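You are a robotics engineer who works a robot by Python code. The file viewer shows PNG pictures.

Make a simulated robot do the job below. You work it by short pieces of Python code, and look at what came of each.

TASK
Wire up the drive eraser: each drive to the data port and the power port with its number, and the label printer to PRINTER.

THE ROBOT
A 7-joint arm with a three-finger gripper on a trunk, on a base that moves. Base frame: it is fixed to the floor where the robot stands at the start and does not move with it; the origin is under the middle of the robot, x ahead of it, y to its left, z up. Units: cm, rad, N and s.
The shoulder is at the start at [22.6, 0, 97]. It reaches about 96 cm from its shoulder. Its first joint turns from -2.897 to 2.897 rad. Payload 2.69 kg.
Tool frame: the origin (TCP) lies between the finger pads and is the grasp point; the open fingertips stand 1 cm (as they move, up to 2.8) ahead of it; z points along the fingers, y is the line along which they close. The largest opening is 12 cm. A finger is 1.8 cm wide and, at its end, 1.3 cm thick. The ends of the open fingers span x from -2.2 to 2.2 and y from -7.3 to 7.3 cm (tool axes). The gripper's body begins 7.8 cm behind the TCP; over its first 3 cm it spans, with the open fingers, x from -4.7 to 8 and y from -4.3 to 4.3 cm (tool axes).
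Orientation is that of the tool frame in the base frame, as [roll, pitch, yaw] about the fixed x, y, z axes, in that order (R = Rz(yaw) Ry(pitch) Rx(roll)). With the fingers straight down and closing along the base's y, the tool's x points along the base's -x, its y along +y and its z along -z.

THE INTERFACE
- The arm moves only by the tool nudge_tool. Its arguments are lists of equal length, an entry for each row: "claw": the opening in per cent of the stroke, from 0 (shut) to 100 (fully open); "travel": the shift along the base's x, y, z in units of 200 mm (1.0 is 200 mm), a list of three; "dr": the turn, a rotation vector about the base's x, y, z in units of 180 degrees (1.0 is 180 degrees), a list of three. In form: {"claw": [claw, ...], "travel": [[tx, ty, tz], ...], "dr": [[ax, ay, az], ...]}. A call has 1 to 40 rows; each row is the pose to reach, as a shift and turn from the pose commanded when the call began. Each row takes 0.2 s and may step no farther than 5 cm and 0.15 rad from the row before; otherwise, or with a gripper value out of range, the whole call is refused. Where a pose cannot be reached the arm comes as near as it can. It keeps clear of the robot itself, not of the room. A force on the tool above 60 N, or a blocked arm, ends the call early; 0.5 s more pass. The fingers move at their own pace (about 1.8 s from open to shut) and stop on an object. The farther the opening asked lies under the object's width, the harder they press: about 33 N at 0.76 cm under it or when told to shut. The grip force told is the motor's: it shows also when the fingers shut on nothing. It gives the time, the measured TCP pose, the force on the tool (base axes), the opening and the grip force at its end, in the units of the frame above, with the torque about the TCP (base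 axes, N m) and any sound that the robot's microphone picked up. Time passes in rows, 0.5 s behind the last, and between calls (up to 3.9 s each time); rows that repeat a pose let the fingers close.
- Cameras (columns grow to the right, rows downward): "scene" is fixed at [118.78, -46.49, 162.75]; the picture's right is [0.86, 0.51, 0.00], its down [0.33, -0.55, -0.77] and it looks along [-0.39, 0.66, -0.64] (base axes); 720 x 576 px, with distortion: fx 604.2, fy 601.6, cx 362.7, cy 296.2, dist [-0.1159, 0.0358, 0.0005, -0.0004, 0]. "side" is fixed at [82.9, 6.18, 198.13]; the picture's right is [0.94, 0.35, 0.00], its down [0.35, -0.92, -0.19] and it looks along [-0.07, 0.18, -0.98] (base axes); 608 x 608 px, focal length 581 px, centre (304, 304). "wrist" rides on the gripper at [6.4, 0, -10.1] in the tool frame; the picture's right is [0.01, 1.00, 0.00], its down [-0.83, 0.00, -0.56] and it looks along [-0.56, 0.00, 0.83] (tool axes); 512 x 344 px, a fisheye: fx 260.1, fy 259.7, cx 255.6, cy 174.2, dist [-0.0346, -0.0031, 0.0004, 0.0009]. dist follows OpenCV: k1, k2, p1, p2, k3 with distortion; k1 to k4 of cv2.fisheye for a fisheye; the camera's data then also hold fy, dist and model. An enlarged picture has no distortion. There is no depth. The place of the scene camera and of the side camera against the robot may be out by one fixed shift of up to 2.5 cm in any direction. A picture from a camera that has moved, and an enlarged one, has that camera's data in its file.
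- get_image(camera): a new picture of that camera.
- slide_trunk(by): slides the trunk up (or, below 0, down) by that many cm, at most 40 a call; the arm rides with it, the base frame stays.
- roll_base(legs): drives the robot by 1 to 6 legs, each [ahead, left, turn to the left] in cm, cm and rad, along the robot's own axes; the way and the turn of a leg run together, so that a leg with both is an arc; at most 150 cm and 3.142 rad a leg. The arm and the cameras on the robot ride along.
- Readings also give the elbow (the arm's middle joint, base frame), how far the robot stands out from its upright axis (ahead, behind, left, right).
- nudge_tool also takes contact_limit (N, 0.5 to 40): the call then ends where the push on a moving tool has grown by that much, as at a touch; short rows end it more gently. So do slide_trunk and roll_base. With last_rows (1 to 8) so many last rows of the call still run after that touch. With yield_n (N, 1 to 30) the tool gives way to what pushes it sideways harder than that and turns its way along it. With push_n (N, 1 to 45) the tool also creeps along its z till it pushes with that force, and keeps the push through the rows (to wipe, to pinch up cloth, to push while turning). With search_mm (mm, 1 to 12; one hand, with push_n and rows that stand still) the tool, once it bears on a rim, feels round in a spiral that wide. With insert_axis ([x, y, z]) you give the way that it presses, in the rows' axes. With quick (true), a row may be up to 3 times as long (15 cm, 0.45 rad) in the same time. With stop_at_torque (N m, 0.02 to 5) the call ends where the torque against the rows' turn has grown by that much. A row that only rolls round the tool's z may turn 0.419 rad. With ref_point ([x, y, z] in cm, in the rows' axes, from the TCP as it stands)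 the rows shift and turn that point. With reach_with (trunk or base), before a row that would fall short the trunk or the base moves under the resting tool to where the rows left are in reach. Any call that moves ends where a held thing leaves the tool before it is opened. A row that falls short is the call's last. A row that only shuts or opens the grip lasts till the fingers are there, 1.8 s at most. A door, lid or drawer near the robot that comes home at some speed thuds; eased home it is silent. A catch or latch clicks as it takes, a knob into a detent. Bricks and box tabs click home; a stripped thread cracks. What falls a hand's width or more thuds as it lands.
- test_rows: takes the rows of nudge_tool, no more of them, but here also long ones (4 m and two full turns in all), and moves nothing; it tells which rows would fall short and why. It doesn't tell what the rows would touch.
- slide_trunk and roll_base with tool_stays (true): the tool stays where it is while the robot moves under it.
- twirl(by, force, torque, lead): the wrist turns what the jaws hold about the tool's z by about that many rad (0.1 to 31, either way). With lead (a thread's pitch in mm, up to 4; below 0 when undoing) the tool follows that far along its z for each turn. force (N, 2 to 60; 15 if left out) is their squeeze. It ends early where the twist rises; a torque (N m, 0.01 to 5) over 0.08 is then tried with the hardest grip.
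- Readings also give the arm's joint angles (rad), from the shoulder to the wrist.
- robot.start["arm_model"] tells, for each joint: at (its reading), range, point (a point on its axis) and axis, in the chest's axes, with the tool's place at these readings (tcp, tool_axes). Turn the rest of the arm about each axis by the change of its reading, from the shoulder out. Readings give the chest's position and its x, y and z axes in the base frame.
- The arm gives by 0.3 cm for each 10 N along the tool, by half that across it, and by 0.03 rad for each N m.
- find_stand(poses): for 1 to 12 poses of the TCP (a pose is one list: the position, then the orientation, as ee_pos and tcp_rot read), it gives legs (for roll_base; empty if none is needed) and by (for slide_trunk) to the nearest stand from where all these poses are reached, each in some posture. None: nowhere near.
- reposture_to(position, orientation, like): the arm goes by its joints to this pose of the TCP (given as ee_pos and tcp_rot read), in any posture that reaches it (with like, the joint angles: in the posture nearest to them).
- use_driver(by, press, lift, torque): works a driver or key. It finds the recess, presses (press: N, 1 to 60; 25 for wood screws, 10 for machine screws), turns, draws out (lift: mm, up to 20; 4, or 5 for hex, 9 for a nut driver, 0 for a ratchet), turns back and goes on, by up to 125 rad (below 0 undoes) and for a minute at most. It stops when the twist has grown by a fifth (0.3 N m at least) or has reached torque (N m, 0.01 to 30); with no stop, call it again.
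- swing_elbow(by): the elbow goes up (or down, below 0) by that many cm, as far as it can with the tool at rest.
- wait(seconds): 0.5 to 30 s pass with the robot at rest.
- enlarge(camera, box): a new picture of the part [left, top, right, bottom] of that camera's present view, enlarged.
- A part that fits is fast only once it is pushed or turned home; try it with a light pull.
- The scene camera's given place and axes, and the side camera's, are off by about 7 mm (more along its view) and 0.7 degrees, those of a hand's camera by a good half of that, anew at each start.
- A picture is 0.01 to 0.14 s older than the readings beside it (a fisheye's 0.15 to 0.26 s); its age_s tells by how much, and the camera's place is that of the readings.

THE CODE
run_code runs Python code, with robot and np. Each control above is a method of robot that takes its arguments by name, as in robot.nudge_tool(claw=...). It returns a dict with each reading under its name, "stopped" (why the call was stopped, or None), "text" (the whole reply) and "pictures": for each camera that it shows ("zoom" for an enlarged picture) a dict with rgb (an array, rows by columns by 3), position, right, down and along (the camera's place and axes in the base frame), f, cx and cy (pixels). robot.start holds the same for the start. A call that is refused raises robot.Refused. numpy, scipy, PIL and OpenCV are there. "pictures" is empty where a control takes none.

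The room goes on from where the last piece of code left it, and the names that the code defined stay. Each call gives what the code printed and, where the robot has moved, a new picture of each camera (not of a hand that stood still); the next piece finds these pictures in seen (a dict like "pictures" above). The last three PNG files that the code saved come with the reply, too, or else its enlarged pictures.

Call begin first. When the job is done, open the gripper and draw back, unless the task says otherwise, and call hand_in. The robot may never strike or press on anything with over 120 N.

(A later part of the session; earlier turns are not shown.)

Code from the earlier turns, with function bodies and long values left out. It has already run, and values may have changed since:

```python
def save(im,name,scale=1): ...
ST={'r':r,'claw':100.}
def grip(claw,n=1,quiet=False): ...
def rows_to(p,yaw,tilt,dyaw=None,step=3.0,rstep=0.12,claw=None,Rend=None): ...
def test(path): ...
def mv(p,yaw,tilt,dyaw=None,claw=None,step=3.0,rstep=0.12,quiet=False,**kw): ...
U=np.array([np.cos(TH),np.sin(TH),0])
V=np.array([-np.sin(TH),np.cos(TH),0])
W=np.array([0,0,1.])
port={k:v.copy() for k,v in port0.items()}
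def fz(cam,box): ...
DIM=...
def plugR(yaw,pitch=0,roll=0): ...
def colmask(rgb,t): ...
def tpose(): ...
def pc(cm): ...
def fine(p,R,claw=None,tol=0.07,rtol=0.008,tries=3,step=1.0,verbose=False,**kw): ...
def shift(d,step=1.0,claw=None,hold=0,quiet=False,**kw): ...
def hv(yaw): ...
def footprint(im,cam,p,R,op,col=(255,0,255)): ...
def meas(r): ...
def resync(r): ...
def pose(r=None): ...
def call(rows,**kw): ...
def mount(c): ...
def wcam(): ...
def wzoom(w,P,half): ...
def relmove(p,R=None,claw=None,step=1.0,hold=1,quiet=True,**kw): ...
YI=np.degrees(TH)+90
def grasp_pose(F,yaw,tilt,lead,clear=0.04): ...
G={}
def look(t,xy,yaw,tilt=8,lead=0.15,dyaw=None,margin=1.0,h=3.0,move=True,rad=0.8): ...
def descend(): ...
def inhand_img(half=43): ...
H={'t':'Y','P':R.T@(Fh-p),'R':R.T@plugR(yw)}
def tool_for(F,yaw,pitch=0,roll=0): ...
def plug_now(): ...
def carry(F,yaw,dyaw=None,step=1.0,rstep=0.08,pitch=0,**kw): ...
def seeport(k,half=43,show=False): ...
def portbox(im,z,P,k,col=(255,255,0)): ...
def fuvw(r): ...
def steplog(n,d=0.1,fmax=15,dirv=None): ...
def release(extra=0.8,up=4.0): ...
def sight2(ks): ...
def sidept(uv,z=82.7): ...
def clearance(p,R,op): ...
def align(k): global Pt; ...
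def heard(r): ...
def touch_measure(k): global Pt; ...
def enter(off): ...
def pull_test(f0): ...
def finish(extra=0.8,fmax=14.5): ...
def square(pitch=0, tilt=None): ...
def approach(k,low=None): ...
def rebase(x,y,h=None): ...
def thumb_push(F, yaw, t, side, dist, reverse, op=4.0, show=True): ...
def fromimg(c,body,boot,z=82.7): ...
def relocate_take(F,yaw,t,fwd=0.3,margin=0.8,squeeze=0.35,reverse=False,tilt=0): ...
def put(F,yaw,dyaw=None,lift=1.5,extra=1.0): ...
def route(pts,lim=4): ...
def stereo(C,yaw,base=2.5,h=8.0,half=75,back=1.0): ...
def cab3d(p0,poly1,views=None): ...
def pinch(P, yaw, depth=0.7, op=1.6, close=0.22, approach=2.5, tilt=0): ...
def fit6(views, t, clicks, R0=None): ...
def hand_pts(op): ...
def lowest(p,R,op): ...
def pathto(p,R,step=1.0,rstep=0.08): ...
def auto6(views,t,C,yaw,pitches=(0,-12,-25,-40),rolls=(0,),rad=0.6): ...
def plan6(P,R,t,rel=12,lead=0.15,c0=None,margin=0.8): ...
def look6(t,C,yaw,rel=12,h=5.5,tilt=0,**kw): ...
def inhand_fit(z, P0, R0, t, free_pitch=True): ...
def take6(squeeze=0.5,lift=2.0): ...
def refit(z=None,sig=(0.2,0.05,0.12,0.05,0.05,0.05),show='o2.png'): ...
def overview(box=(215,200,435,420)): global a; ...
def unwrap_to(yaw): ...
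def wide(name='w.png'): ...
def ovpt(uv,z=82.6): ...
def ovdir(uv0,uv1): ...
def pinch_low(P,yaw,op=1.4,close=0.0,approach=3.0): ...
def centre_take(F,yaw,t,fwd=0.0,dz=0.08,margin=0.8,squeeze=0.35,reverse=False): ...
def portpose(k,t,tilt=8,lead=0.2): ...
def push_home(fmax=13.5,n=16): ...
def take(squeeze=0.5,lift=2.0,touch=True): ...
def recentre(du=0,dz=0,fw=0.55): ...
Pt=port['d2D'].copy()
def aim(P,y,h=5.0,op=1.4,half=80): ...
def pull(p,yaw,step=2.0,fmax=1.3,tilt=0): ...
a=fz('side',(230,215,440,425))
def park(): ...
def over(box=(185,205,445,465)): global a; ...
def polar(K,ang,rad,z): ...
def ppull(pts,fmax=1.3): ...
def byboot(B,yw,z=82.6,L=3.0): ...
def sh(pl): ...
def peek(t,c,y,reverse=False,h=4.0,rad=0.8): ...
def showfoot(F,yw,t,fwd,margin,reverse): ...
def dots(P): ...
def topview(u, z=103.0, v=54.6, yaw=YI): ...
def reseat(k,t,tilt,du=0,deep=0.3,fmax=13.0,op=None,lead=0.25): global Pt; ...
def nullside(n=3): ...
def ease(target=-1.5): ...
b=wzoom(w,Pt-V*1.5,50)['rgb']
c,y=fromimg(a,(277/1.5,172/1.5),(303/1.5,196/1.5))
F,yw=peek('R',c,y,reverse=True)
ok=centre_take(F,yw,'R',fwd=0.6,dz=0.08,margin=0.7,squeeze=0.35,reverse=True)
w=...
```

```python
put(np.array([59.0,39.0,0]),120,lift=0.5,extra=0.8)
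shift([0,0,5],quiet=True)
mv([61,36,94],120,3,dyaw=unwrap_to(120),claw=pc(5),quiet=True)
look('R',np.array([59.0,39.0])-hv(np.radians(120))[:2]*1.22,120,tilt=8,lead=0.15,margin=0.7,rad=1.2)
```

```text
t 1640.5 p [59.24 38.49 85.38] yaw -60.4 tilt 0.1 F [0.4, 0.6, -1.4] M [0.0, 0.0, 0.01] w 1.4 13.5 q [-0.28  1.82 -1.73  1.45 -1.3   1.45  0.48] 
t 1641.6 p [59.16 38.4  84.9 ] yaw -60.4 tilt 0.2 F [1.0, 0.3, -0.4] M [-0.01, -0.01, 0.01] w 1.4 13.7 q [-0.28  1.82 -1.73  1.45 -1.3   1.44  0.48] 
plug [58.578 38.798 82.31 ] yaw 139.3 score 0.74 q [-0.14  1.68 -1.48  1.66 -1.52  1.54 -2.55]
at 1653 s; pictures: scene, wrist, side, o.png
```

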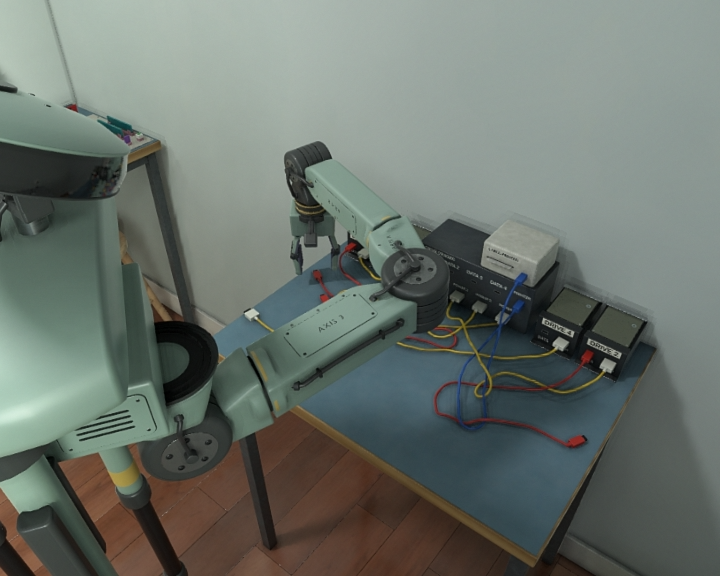

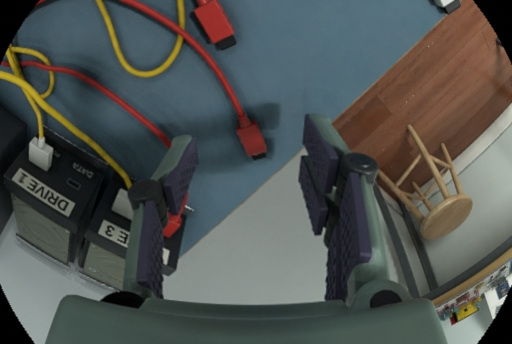

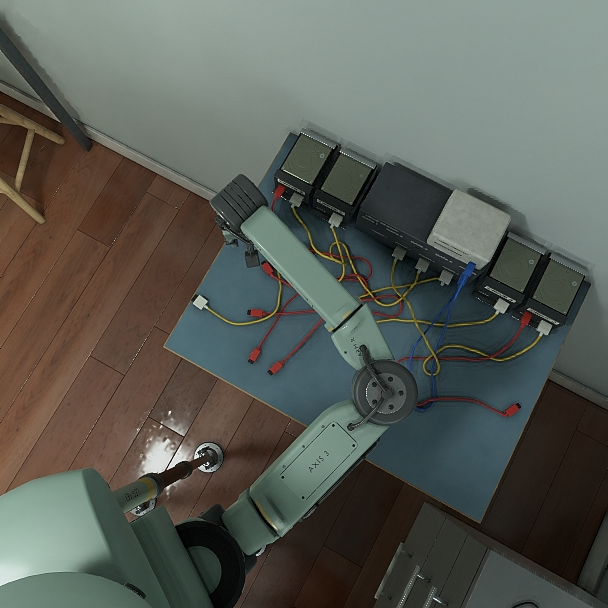

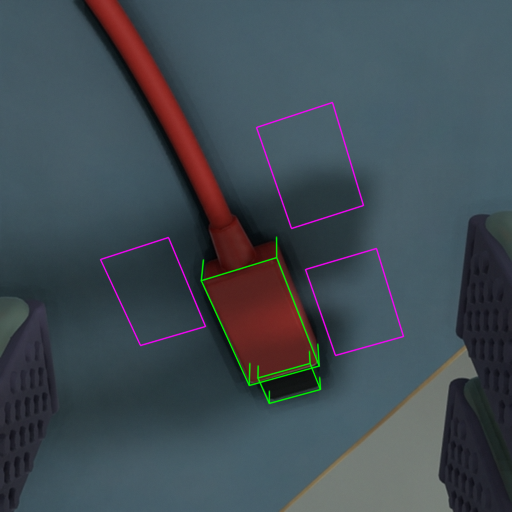

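```python
for k in('D3','D4'):
  for t in(5,8):
    print(k,t);p,R=portpose(k,'R',t,0.15);clearance(p-W*0.55,R,1.4)
F=G['F'];yw=G['yaw'];d=DIM['R']
C=F-hv(yw)*d['L']/2
y2=np.radians(133);F2=C+hv(y2)*d['L']/2
p,R=grasp_pose(F2,y2,5,0.15)
print(test(rows_to(p,y2,np.radians(5))))
```

```text
D3 5
   palm nearest panel [80.396 56.222 99.553] gap 0.48
   block nearest panel [ 82.596  57.928 100.706] gap -1.23
   knuckle nearest panel [81.996 56.11  94.524] gap 0.59
   cam nearest panel [86.796 48.352 98.864] gap 8.35
   tip nearest panel [82.796 56.466 88.733] gap 0.23
D3 8
   palm nearest panel [80.396 55.656 99.754] gap 1.04
   block nearest panel [ 86.996  57.299 100.995] gap -0.60
   knuckle nearest panel [81.996 55.807 94.726] gap 0.89
   cam nearest panel [86.796 47.833 98.655] gap 8.87
   tip nearest panel [82.796 56.466 88.962] gap 0.23
D4 5
   palm nearest panel [85.627 56.305 99.519] gap 0.40
   block nearest panel [ 92.227  58.011 100.672] gap -1.31
   knuckle nearest panel [87.227 56.193 94.49 ] gap 0.51
   cam nearest panel [92.027 48.435 98.83 ] gap 8.27
   tip nearest panel [88.027 56.549 88.699] gap 0.15
D4 8
   palm nearest panel [85.627 55.739 99.72 ] gap 0.96
   block nearest panel [ 92.227  57.382 100.961] gap -0.68
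   knuckle nearest panel [87.227 55.89  94.692] gap 0.81
   cam nearest panel [92.027 47.916 98.62 ] gap 8.78
   tip nearest panel [88.027 56.549 88.927] gap 0.15
{'stopped': None, 'text': 'every row is in reach', 'every row is in reach': '', 'pictures': {}}
at 1653 s; pictures: scene, wrist, side
```

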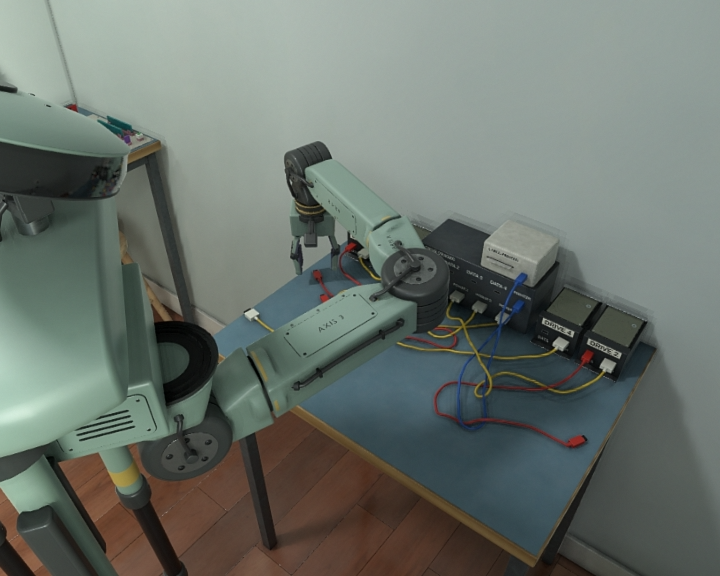

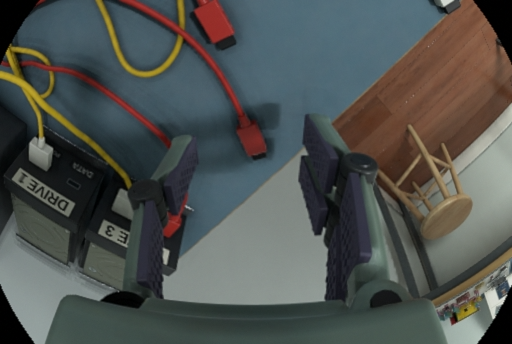

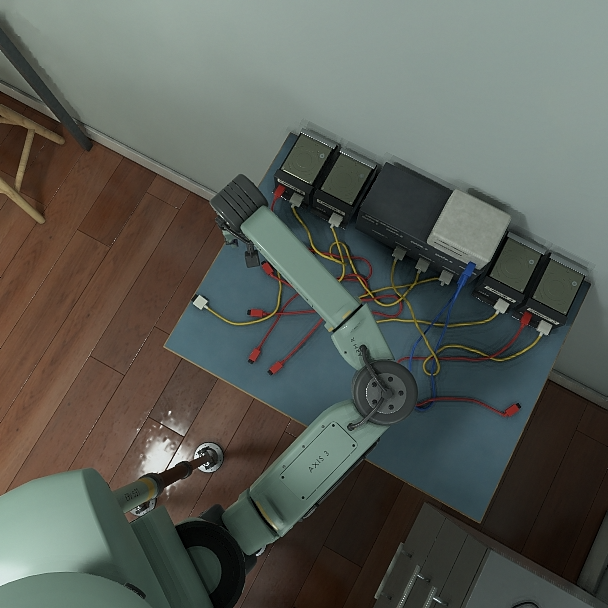

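```python
y2=np.radians(135);F2=C+hv(y2)*d['L']/2
p,R=grasp_pose(F2,y2,5,0.15)
G.update(F=F2,yaw=y2,p=p,R=R,tilt=5,op=d['w']+0.8)
ok=take(touch=True,lift=2.0);print(ok);square(0);refit()
```

```text
second look [0.091 0.057 0.   ] 4.7 0.78
t 1657.8 p [60.26 37.05 85.06] yaw 134.6 tilt 5.2 F [0.2, 0.8, -0.5] M [-0.02, 0.02, 0.02] w 2.14 0.0 q [-0.16  1.64 -1.52  1.61 -1.52  1.54 -2.85] 
touch-down 3 dz -0.19 [-0.3, 1.5, 2.2]
t 1663.3 p [60.37 36.93 85.03] yaw 134.6 tilt 5.2 F [-1.17, 0.05, 2.8] M [-0.04, 0.06, -0.02] w 1.41 18.9 q [-0.16  1.64 -1.52  1.61 -1.53  1.54 -2.84] 
in hand [-2.396 -0.067  2.824] yaw off -1.4 score 0.75
t 1664.8 p [60.34 37.12 86.85] yaw 134.6 tilt 5.2 F [0.4, 0.4, -0.5] M [0.0, -0.03, 0.02] w 1.41 19.6 q [-0.16  1.66 -1.49  1.6  -1.5   1.56 -2.85] 
True
refit [-2.451 -0.072  2.957] moved [-0.055 -0.005  0.133] ypr [-1.107 -3.198 -0.527] score 0.75
at 1665 s; pictures: scene, wrist, side, o.png, o2.png
```

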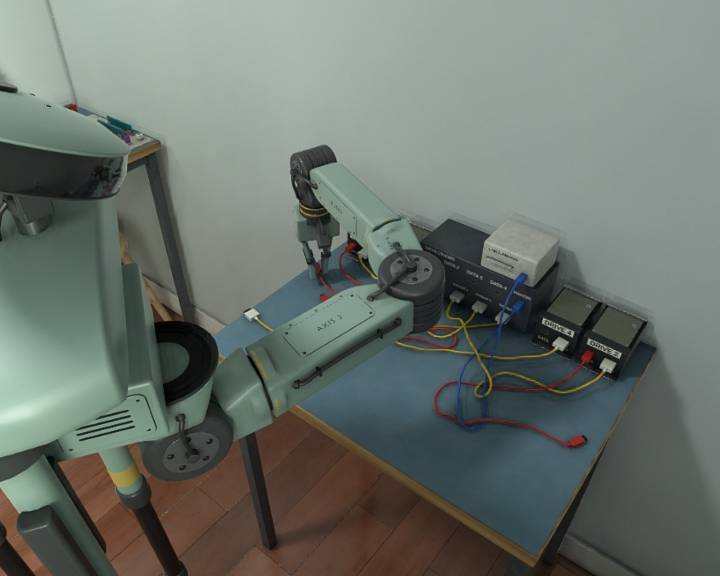

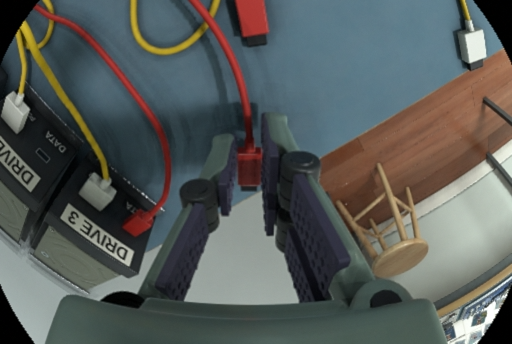

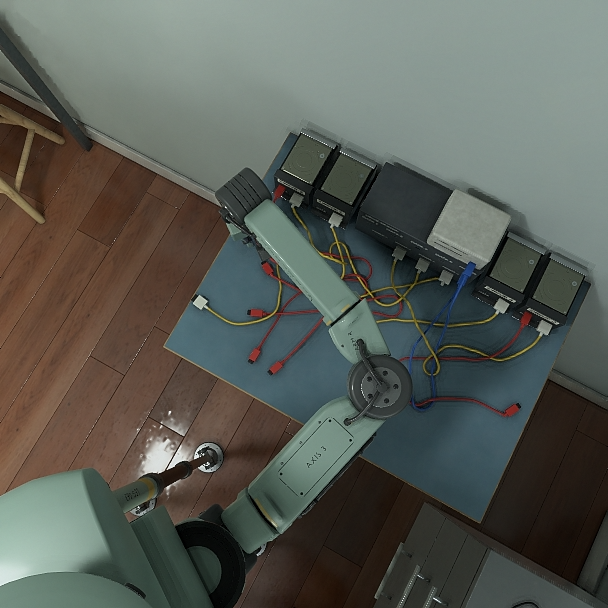

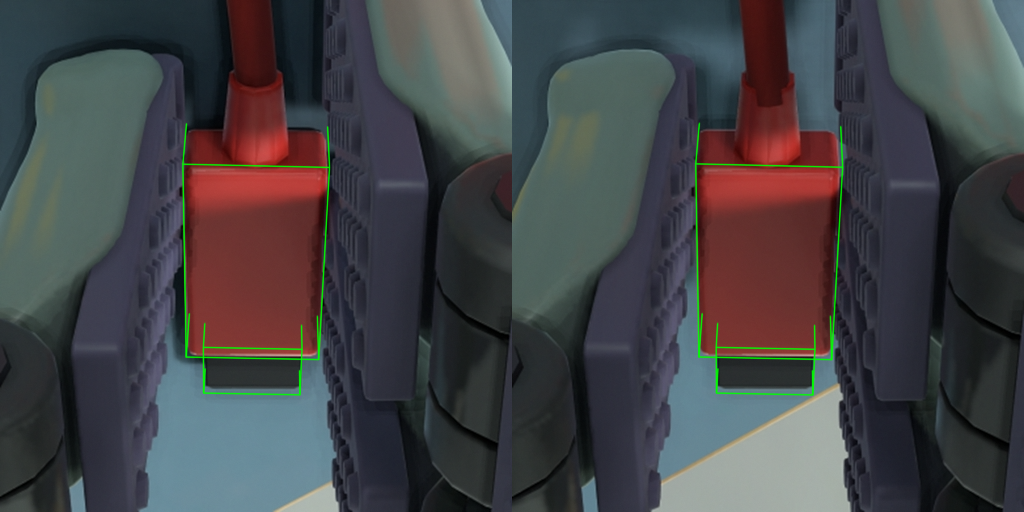

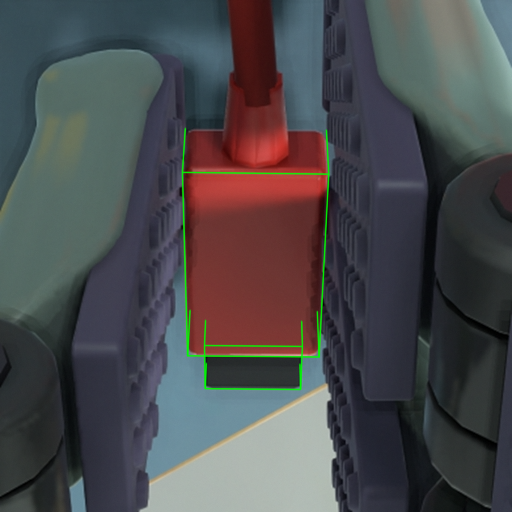

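```python
H['P']=np.array([-2.41,-0.07,2.87]);square(0)
ok=ppull([([61.5,38.5,90],125),([66,38,95],115),([73,37.5,98],100),([80,37.5,98],90),([86,38.5,95],85),([89.5,39.5,91.5],YI)],fmax=1.2);print(ok)
save(wide()['rgb'] if False else wzoom(wcam(),np.array([82,34,84]),120)['rgb'],'o.png',1.5)
```

```text
[61.5 38.5 90. ] [-0.06 -0.13  0.06]
   [65.8 38.  95.2] [-0.06  0.16 -0.17]
   [72.9 37.6 97.8] [-0.2  -0.14  0.01]
   [80.1 37.4 98.1] [-0.13 -0.04 -0.1 ]
   [86.  38.5 95. ] [0.01 0.11 0.11]
   [89.5 39.5 91.4] [-0.12  0.18  0.06]
True
at 1689 s; pictures: scene, wrist, side, o.png
```

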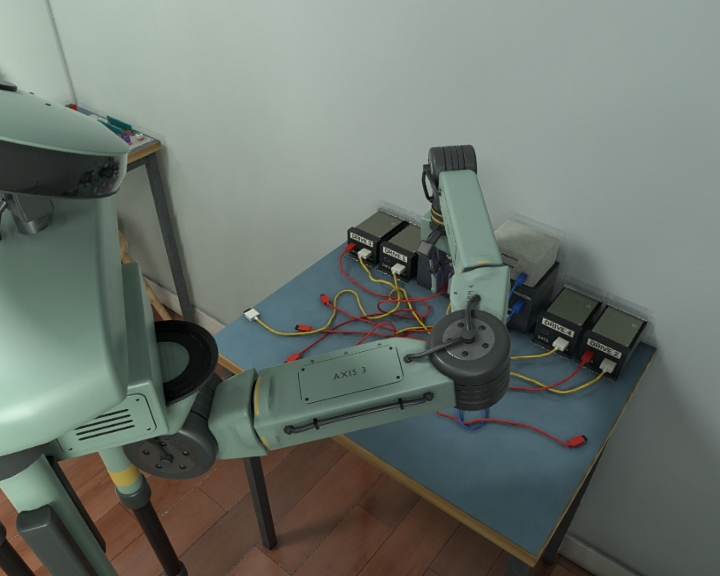

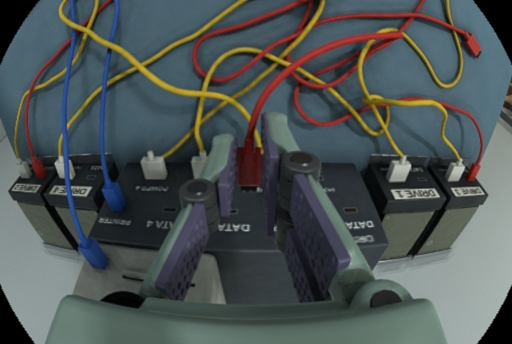

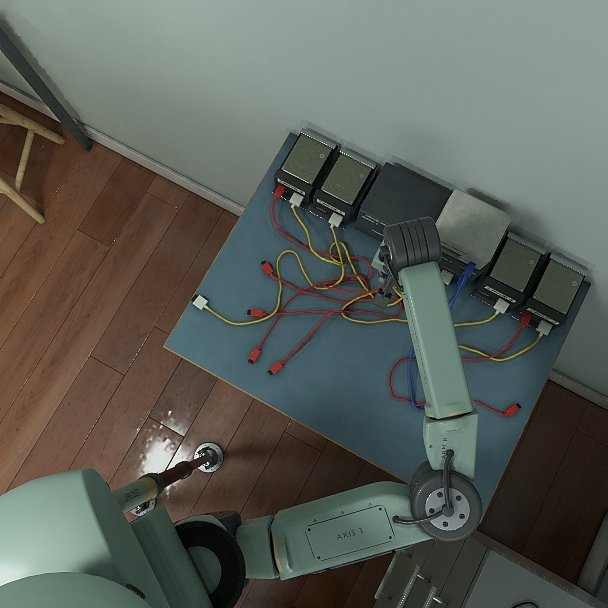

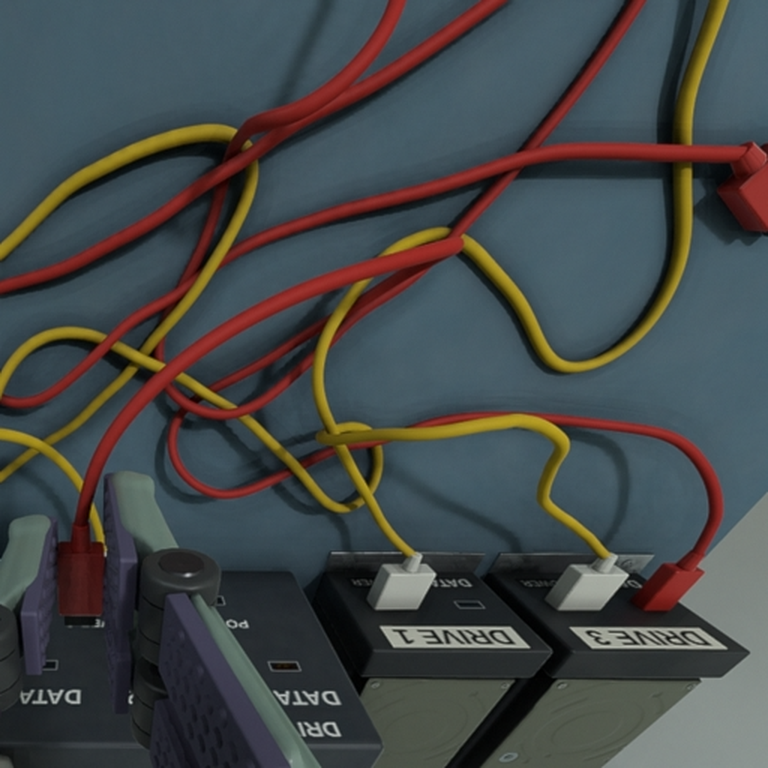

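```python
k='D3'
ok=ppull([(port[k]-V*2.8,YI)],fmax=1.2)
if ok:print(approach(k))
```

```text
[91.5 41.4 89.1] [-0.12  0.1  -0.28]
port D3 seen at [84.814 56.616 89.286] diff [0.017 0.    0.137] score 0.85 (1.04, 0.92)
t 1696.1 p [91.25 40.99 91.25] yaw 82.1 tilt 5.3 F [-0.7, -0.9, -0.5] M [-0.05, 0.01, 0.02] w 1.41 18.9 q [ 0.28  1.71 -1.45  1.43 -1.5   1.63 -2.54] STOP: stopped in row 10: the force on the tool changed by as much as was asked; the commanded pose now lies on the row's line, as far along as the tool got
touch: tip [84.662 56.725 88.869] port-tip [0.128 0.    0.208] port-stored [-0.006  0.109 -0.072] score 0.65 F [-0.073 -0.485 -0.24 ]
t 1700.7 p [91.43 41.09 91.69] yaw 82.1 tilt 5.3 F [-0.4, -0.8, -0.1] M [-0.02, 0.02, -0.01] w 1.44 18.8 q [ 0.27  1.72 -1.44  1.42 -1.5   1.64 -2.55] STOP: stopped in row 6: the force on the tool changed by as much as was asked; the commanded pose now lies on the row's line, as far along as the tool got
gap [ 0.093 -0.582 -0.029] F [ 0.63  0.19 -0.38]
True
at 1701 s; pictures: scene, wrist, side, o.png
```

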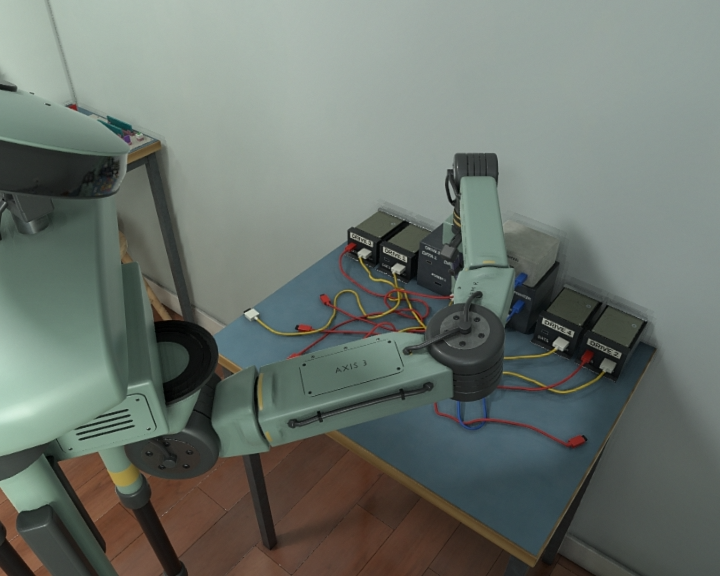

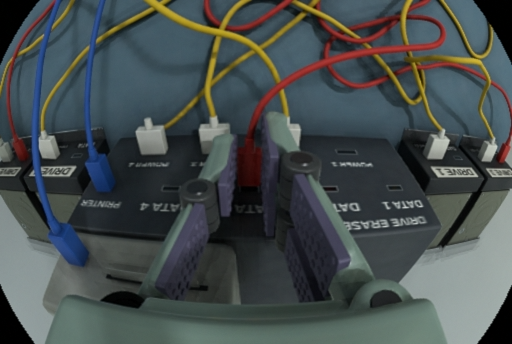

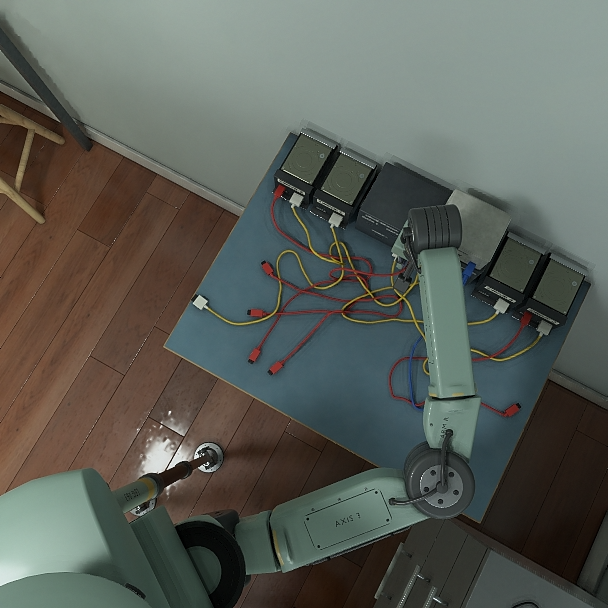

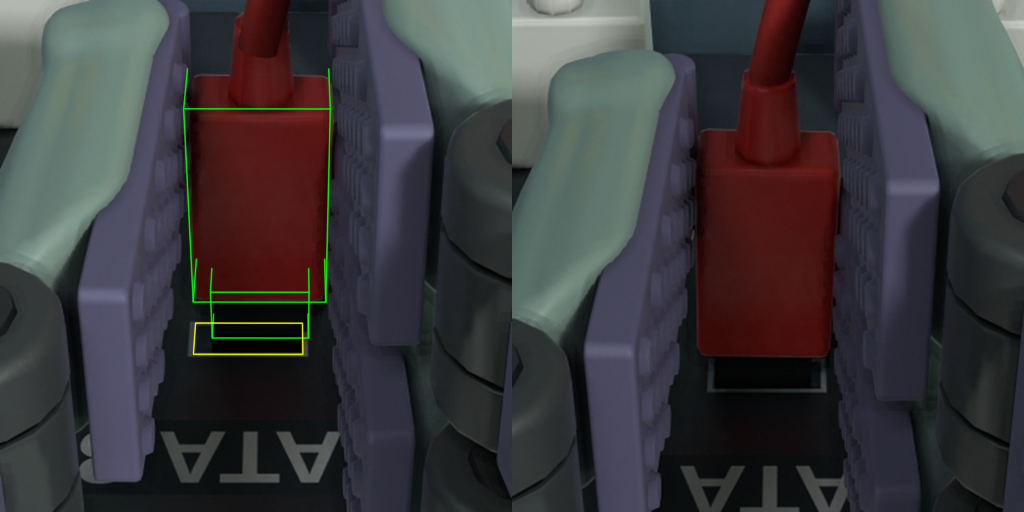

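```python
print(finish(extra=0.55,fmax=14))
```

```text
0 gap [ 0.047 -0.594 -0.019] F [ 1.235 -2.31   0.12 ] 1.44 19.3 []
  1 gap [ 0.042 -0.562 -0.017] F [ 1.489 -5.536  0.18 ] 1.44 19.0 []
  2 gap [-0.038 -0.419  0.068] F [ 1.839 -6.87  -0.05 ] 1.44 18.8 []
  3 gap [ 0.043 -0.197  0.065] F [ 1.068 -8.635 -0.18 ] 1.44 18.8 []
  4 gap [ 0.038 -0.342 -0.06 ] F [ -0.212 -11.371   1.64 ] 1.44 19.1 []
  5 gap [ 0.098  0.161 -0.1  ] F [-0.841 -8.632  0.   ] 1.44 19.2 ['heard: snap']
  6 gap [0.002 0.102 0.135] F [ -0.547 -10.358   0.18 ] 1.44 18.6 []
  7 gap [0.024 0.116 0.147] F [  0.709 -14.241  -0.45 ] 1.44 18.7 []
pull [-1.118  2.195 -0.45 ] gap [0.016 0.119 0.14 ] []
t 1712.6 p [91.32 40.9  95.89] yaw 82.2 tilt 5.4 F [-0.2, -0.6, 0.3] M [-0.02, 0.0, 0.0] w 1.92 0.1 q [ 0.27  1.77 -1.4   1.39 -1.45  1.69 -2.56] 
True
at 1713 s; pictures: scene, wrist, side, o.png
```

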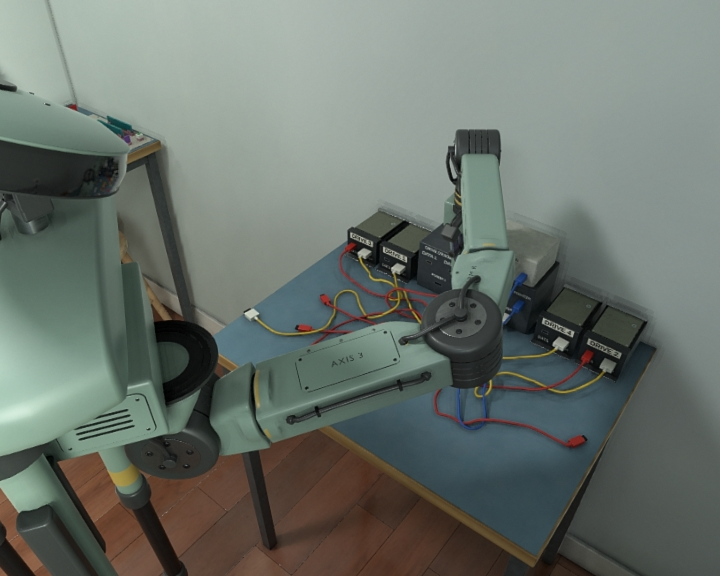

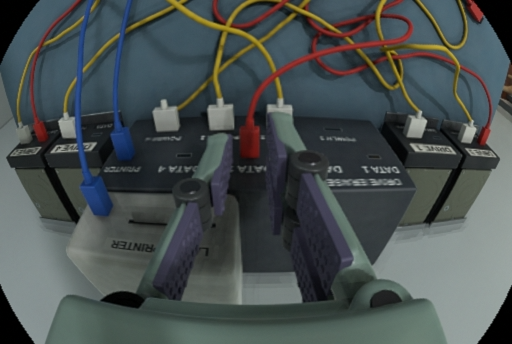

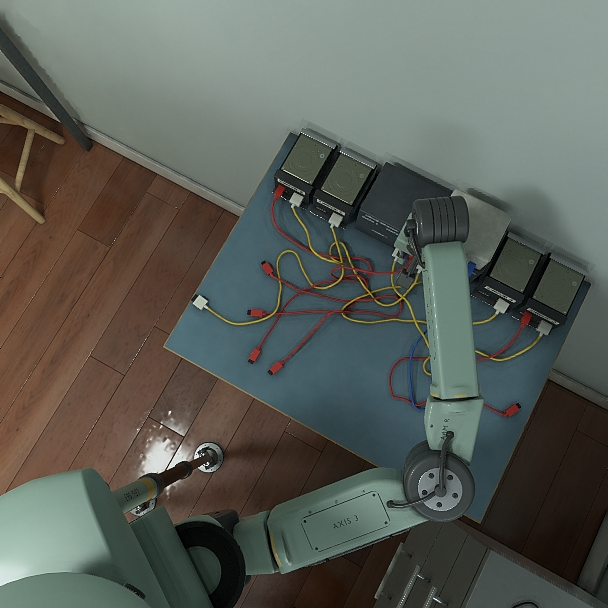

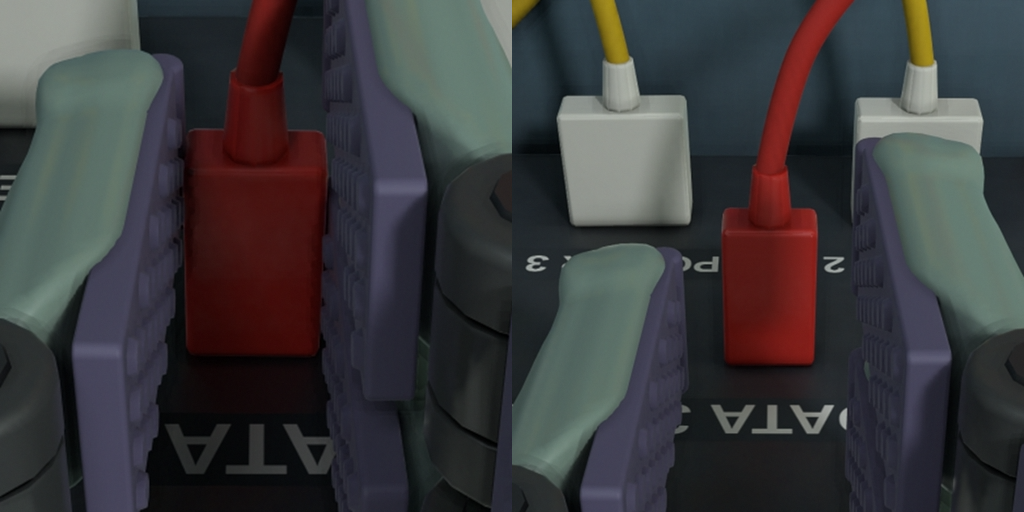

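```python
shift(-V*4+W*3,quiet=True);over()
b=fz('side',(300,240,420,350));save(b['rgb'],'b.png',1.6)
```

```text
at 1717 s; pictures: scene, wrist, side, ov.png, b.png
```

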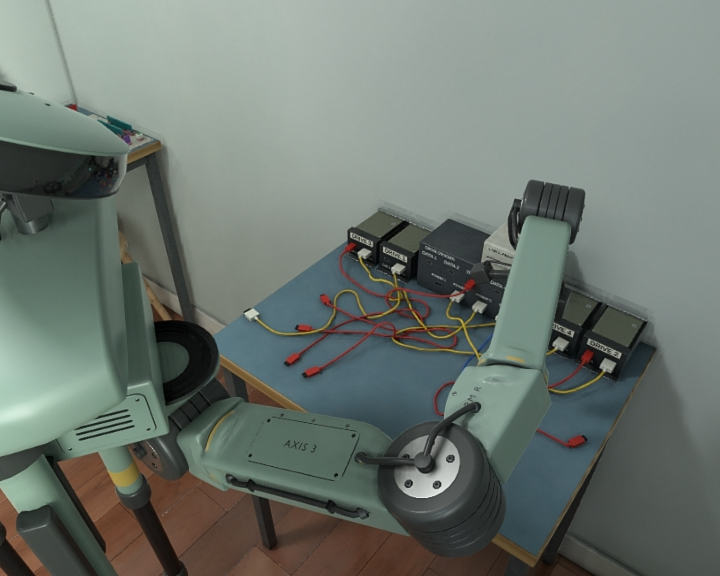

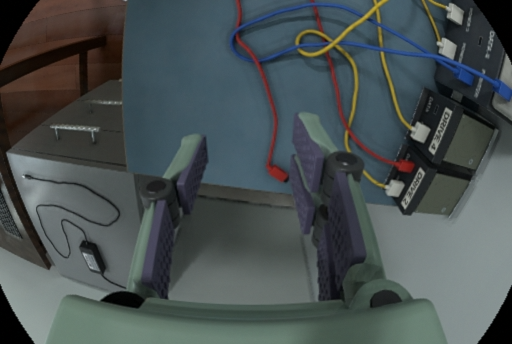

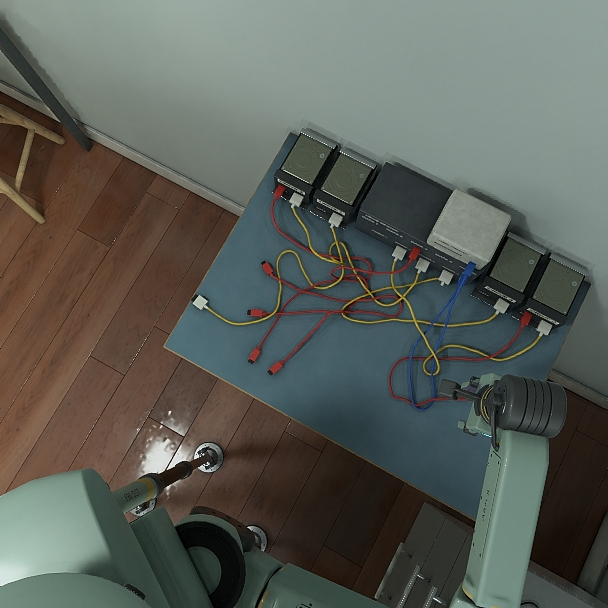

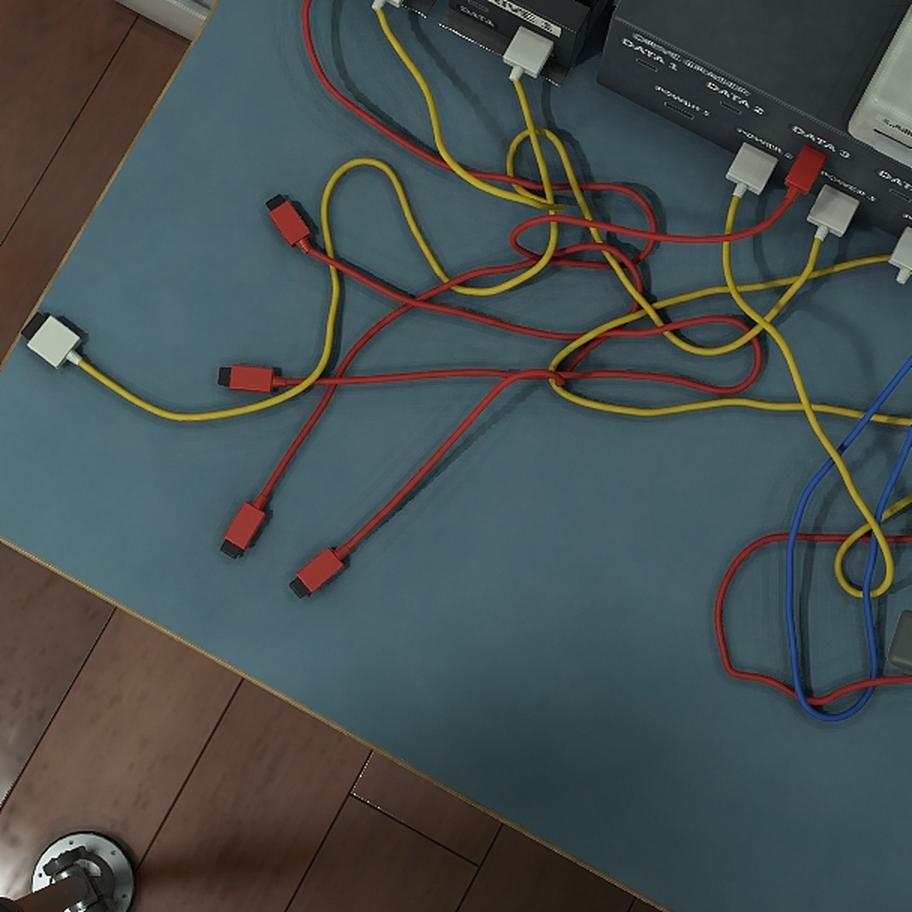

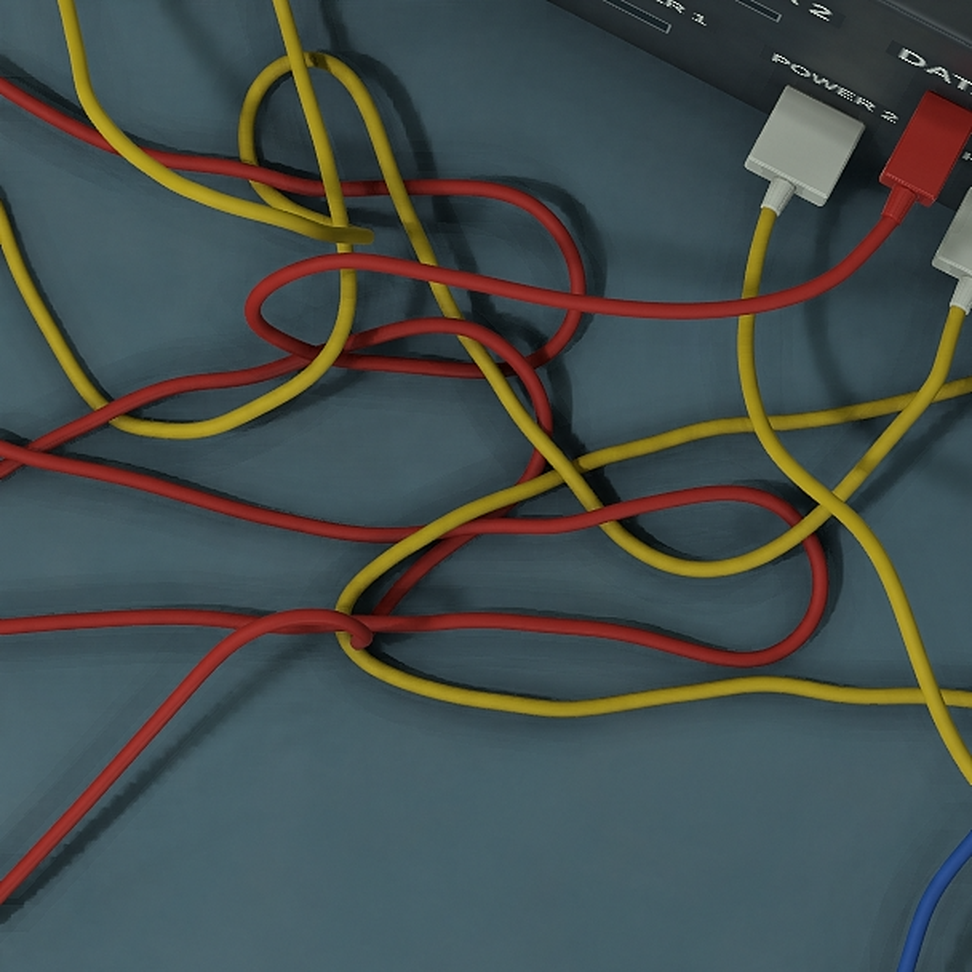

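```python
c,y=fromimg(a,(290/1.5,221/1.5),(310/1.5,248/1.5));print(c,y)
F,yw=peek('R',c,y,reverse=True)
showfoot(F,yw,'R',0.7,0.8,True)
```

```text
[65.461 31.884 82.7  ] 146.55091743316157
plug [64.441 32.579 82.31 ] 144.2 0.74 [-0.03  1.86 -1.6   1.76 -1.28  1.5   0.09]
at 1722 s; pictures: scene, wrist, side, o.png
```

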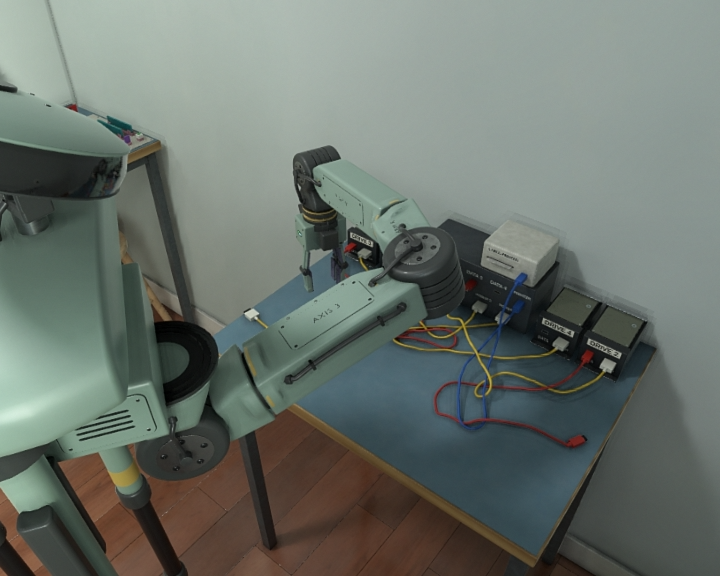

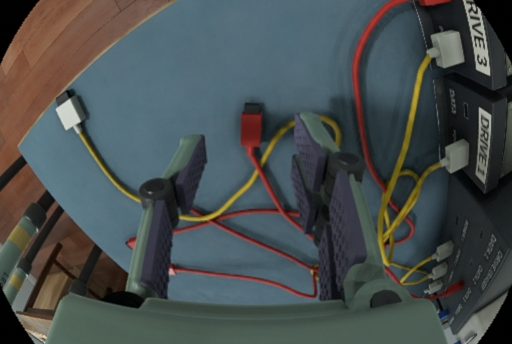

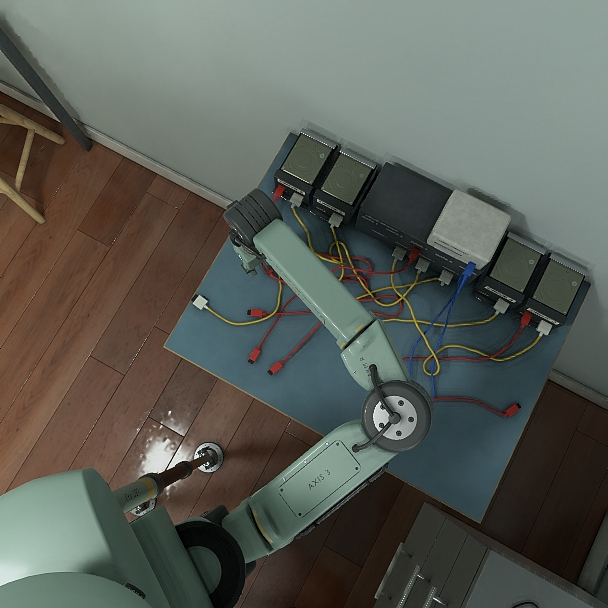

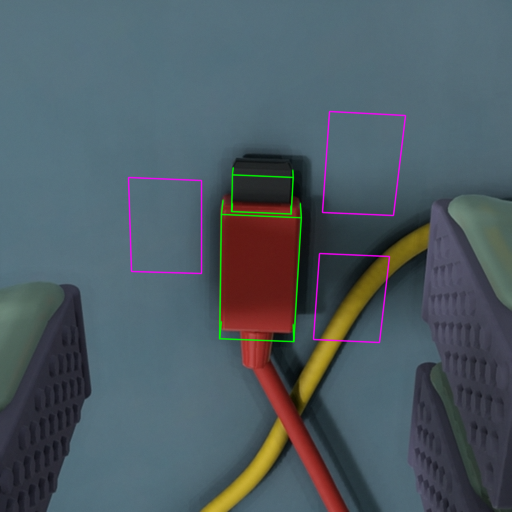

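```python
ok=centre_take(F,yw,'R',fwd=0.7,dz=0.42,margin=0.6,squeeze=0.45,reverse=True);print(ok)
if ok:
    shift([0,0,0.9],quiet=True)
    F0=plug_now()[0];h_=hv(np.radians(172))
    print(ppull([(F0+h_*s,150) for s in(1.5,3,4.2,5.2)],fmax=1.0))
    save(inhand_img()['rgb'],'o.png')
    b=fz('side',(300,240,420,350));save(b['rgb'],'b.png',1.2)
```

```text
t 1726.3 p [64.84 32.5  85.14] yaw -35.6 tilt 0.2 F [-0.7, 0.8, 0.8] M [0.05, 0.0, 0.02] w 1.99 0.8 q [-0.05  1.82 -1.66  1.76 -1.34  1.44  0.14] 
t 1727.8 p [64.8  32.49 85.23] yaw -35.7 tilt 0.1 F [0.61, 0.57, 0.79] M [0.03, -0.03, 0.06] w 1.38 18.8 q [-0.05  1.83 -1.66  1.76 -1.34  1.44  0.14] 
True
   [62.9 32.8 83.2] [ 0.38  0.15 -0.14]
   [61.6 32.9 83.1] [ 0.3   0.03 -0.09]
   [60.2 33.1 83.3] [ 0.34  0.13 -0.03]
   [59.3 33.3 83.2] [ 0.43 -0.19 -0.37]
True
at 1737 s; pictures: scene, wrist, side, o.png, b.png
```

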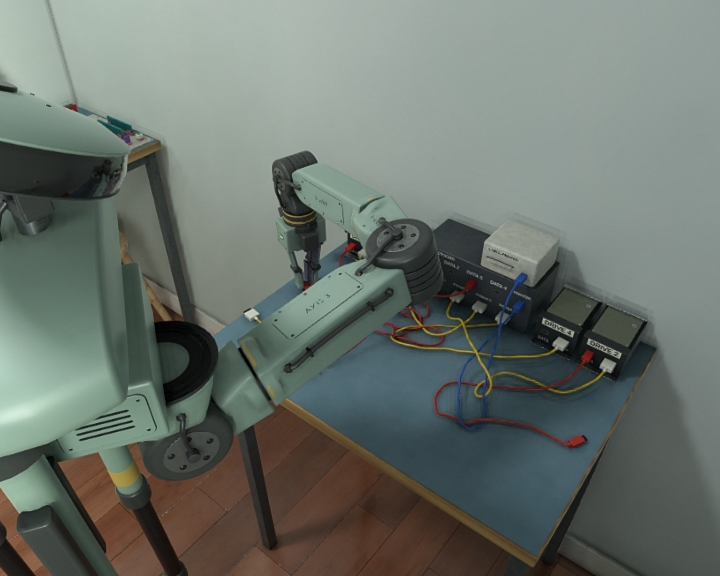

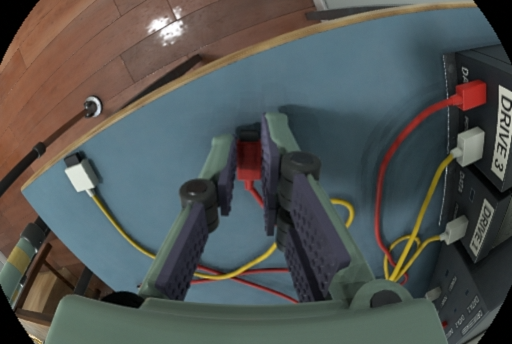

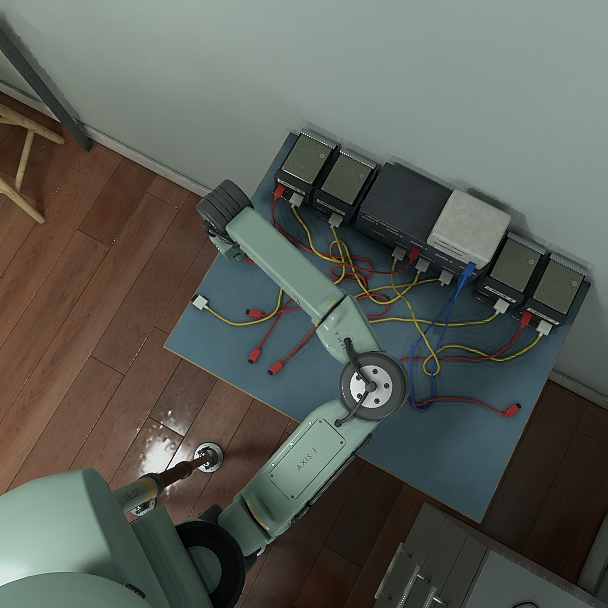

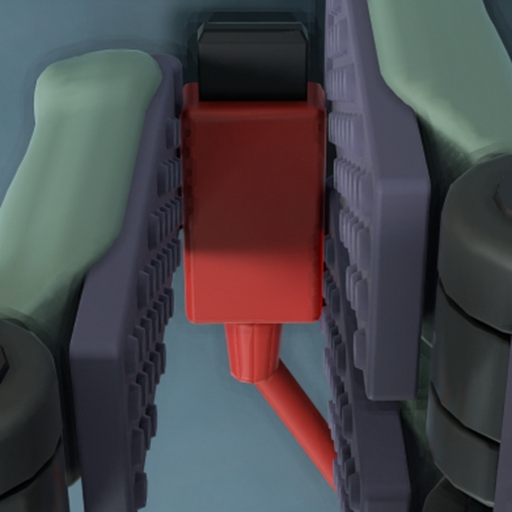

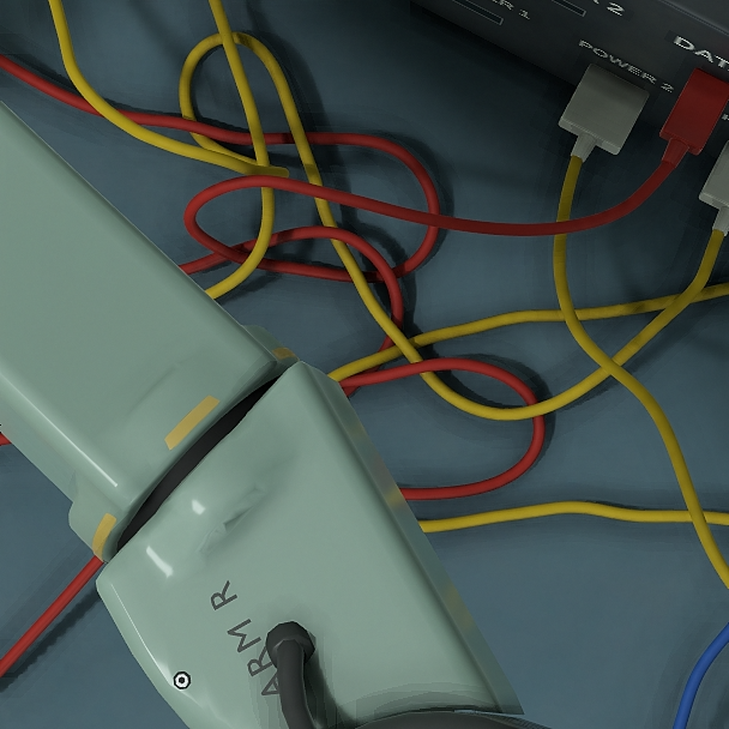

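```python
put(np.array([60.3,36.6,0]),112,lift=0.5,extra=0.8)
shift([0,0,5],quiet=True)
mv([62,34,94],120,3,dyaw=unwrap_to(120),claw=pc(5),quiet=True)
look('R',np.array([60.3,36.6])-hv(np.radians(112))[:2]*1.22,122,tilt=9,lead=0.2,margin=0.7,rad=1.2)
```

```text
t 1739.6 p [60.67 36.23 85.67] yaw -67.8 tilt 0.4 F [0.3, -0.1, -0.2] M [-0.06, -0.04, -0.02] w 1.38 18.8 q [-0.22  1.85 -1.71  1.56 -1.29  1.45  0.65] 
t 1740.5 p [60.42 36.17 85.35] yaw -67.8 tilt 0.4 F [0.8, -0.4, 0.8] M [0.01, 0.0, 0.03] w 1.38 19.0 q [-0.22  1.84 -1.72  1.56 -1.3   1.44  0.65] 
plug [60.688 35.999 82.31 ] yaw 132.9 score 0.76 q [-0.07  1.66 -1.45  1.79 -1.54  1.55 -2.53]
at 1752 s; pictures: scene, wrist, side, o.png
```

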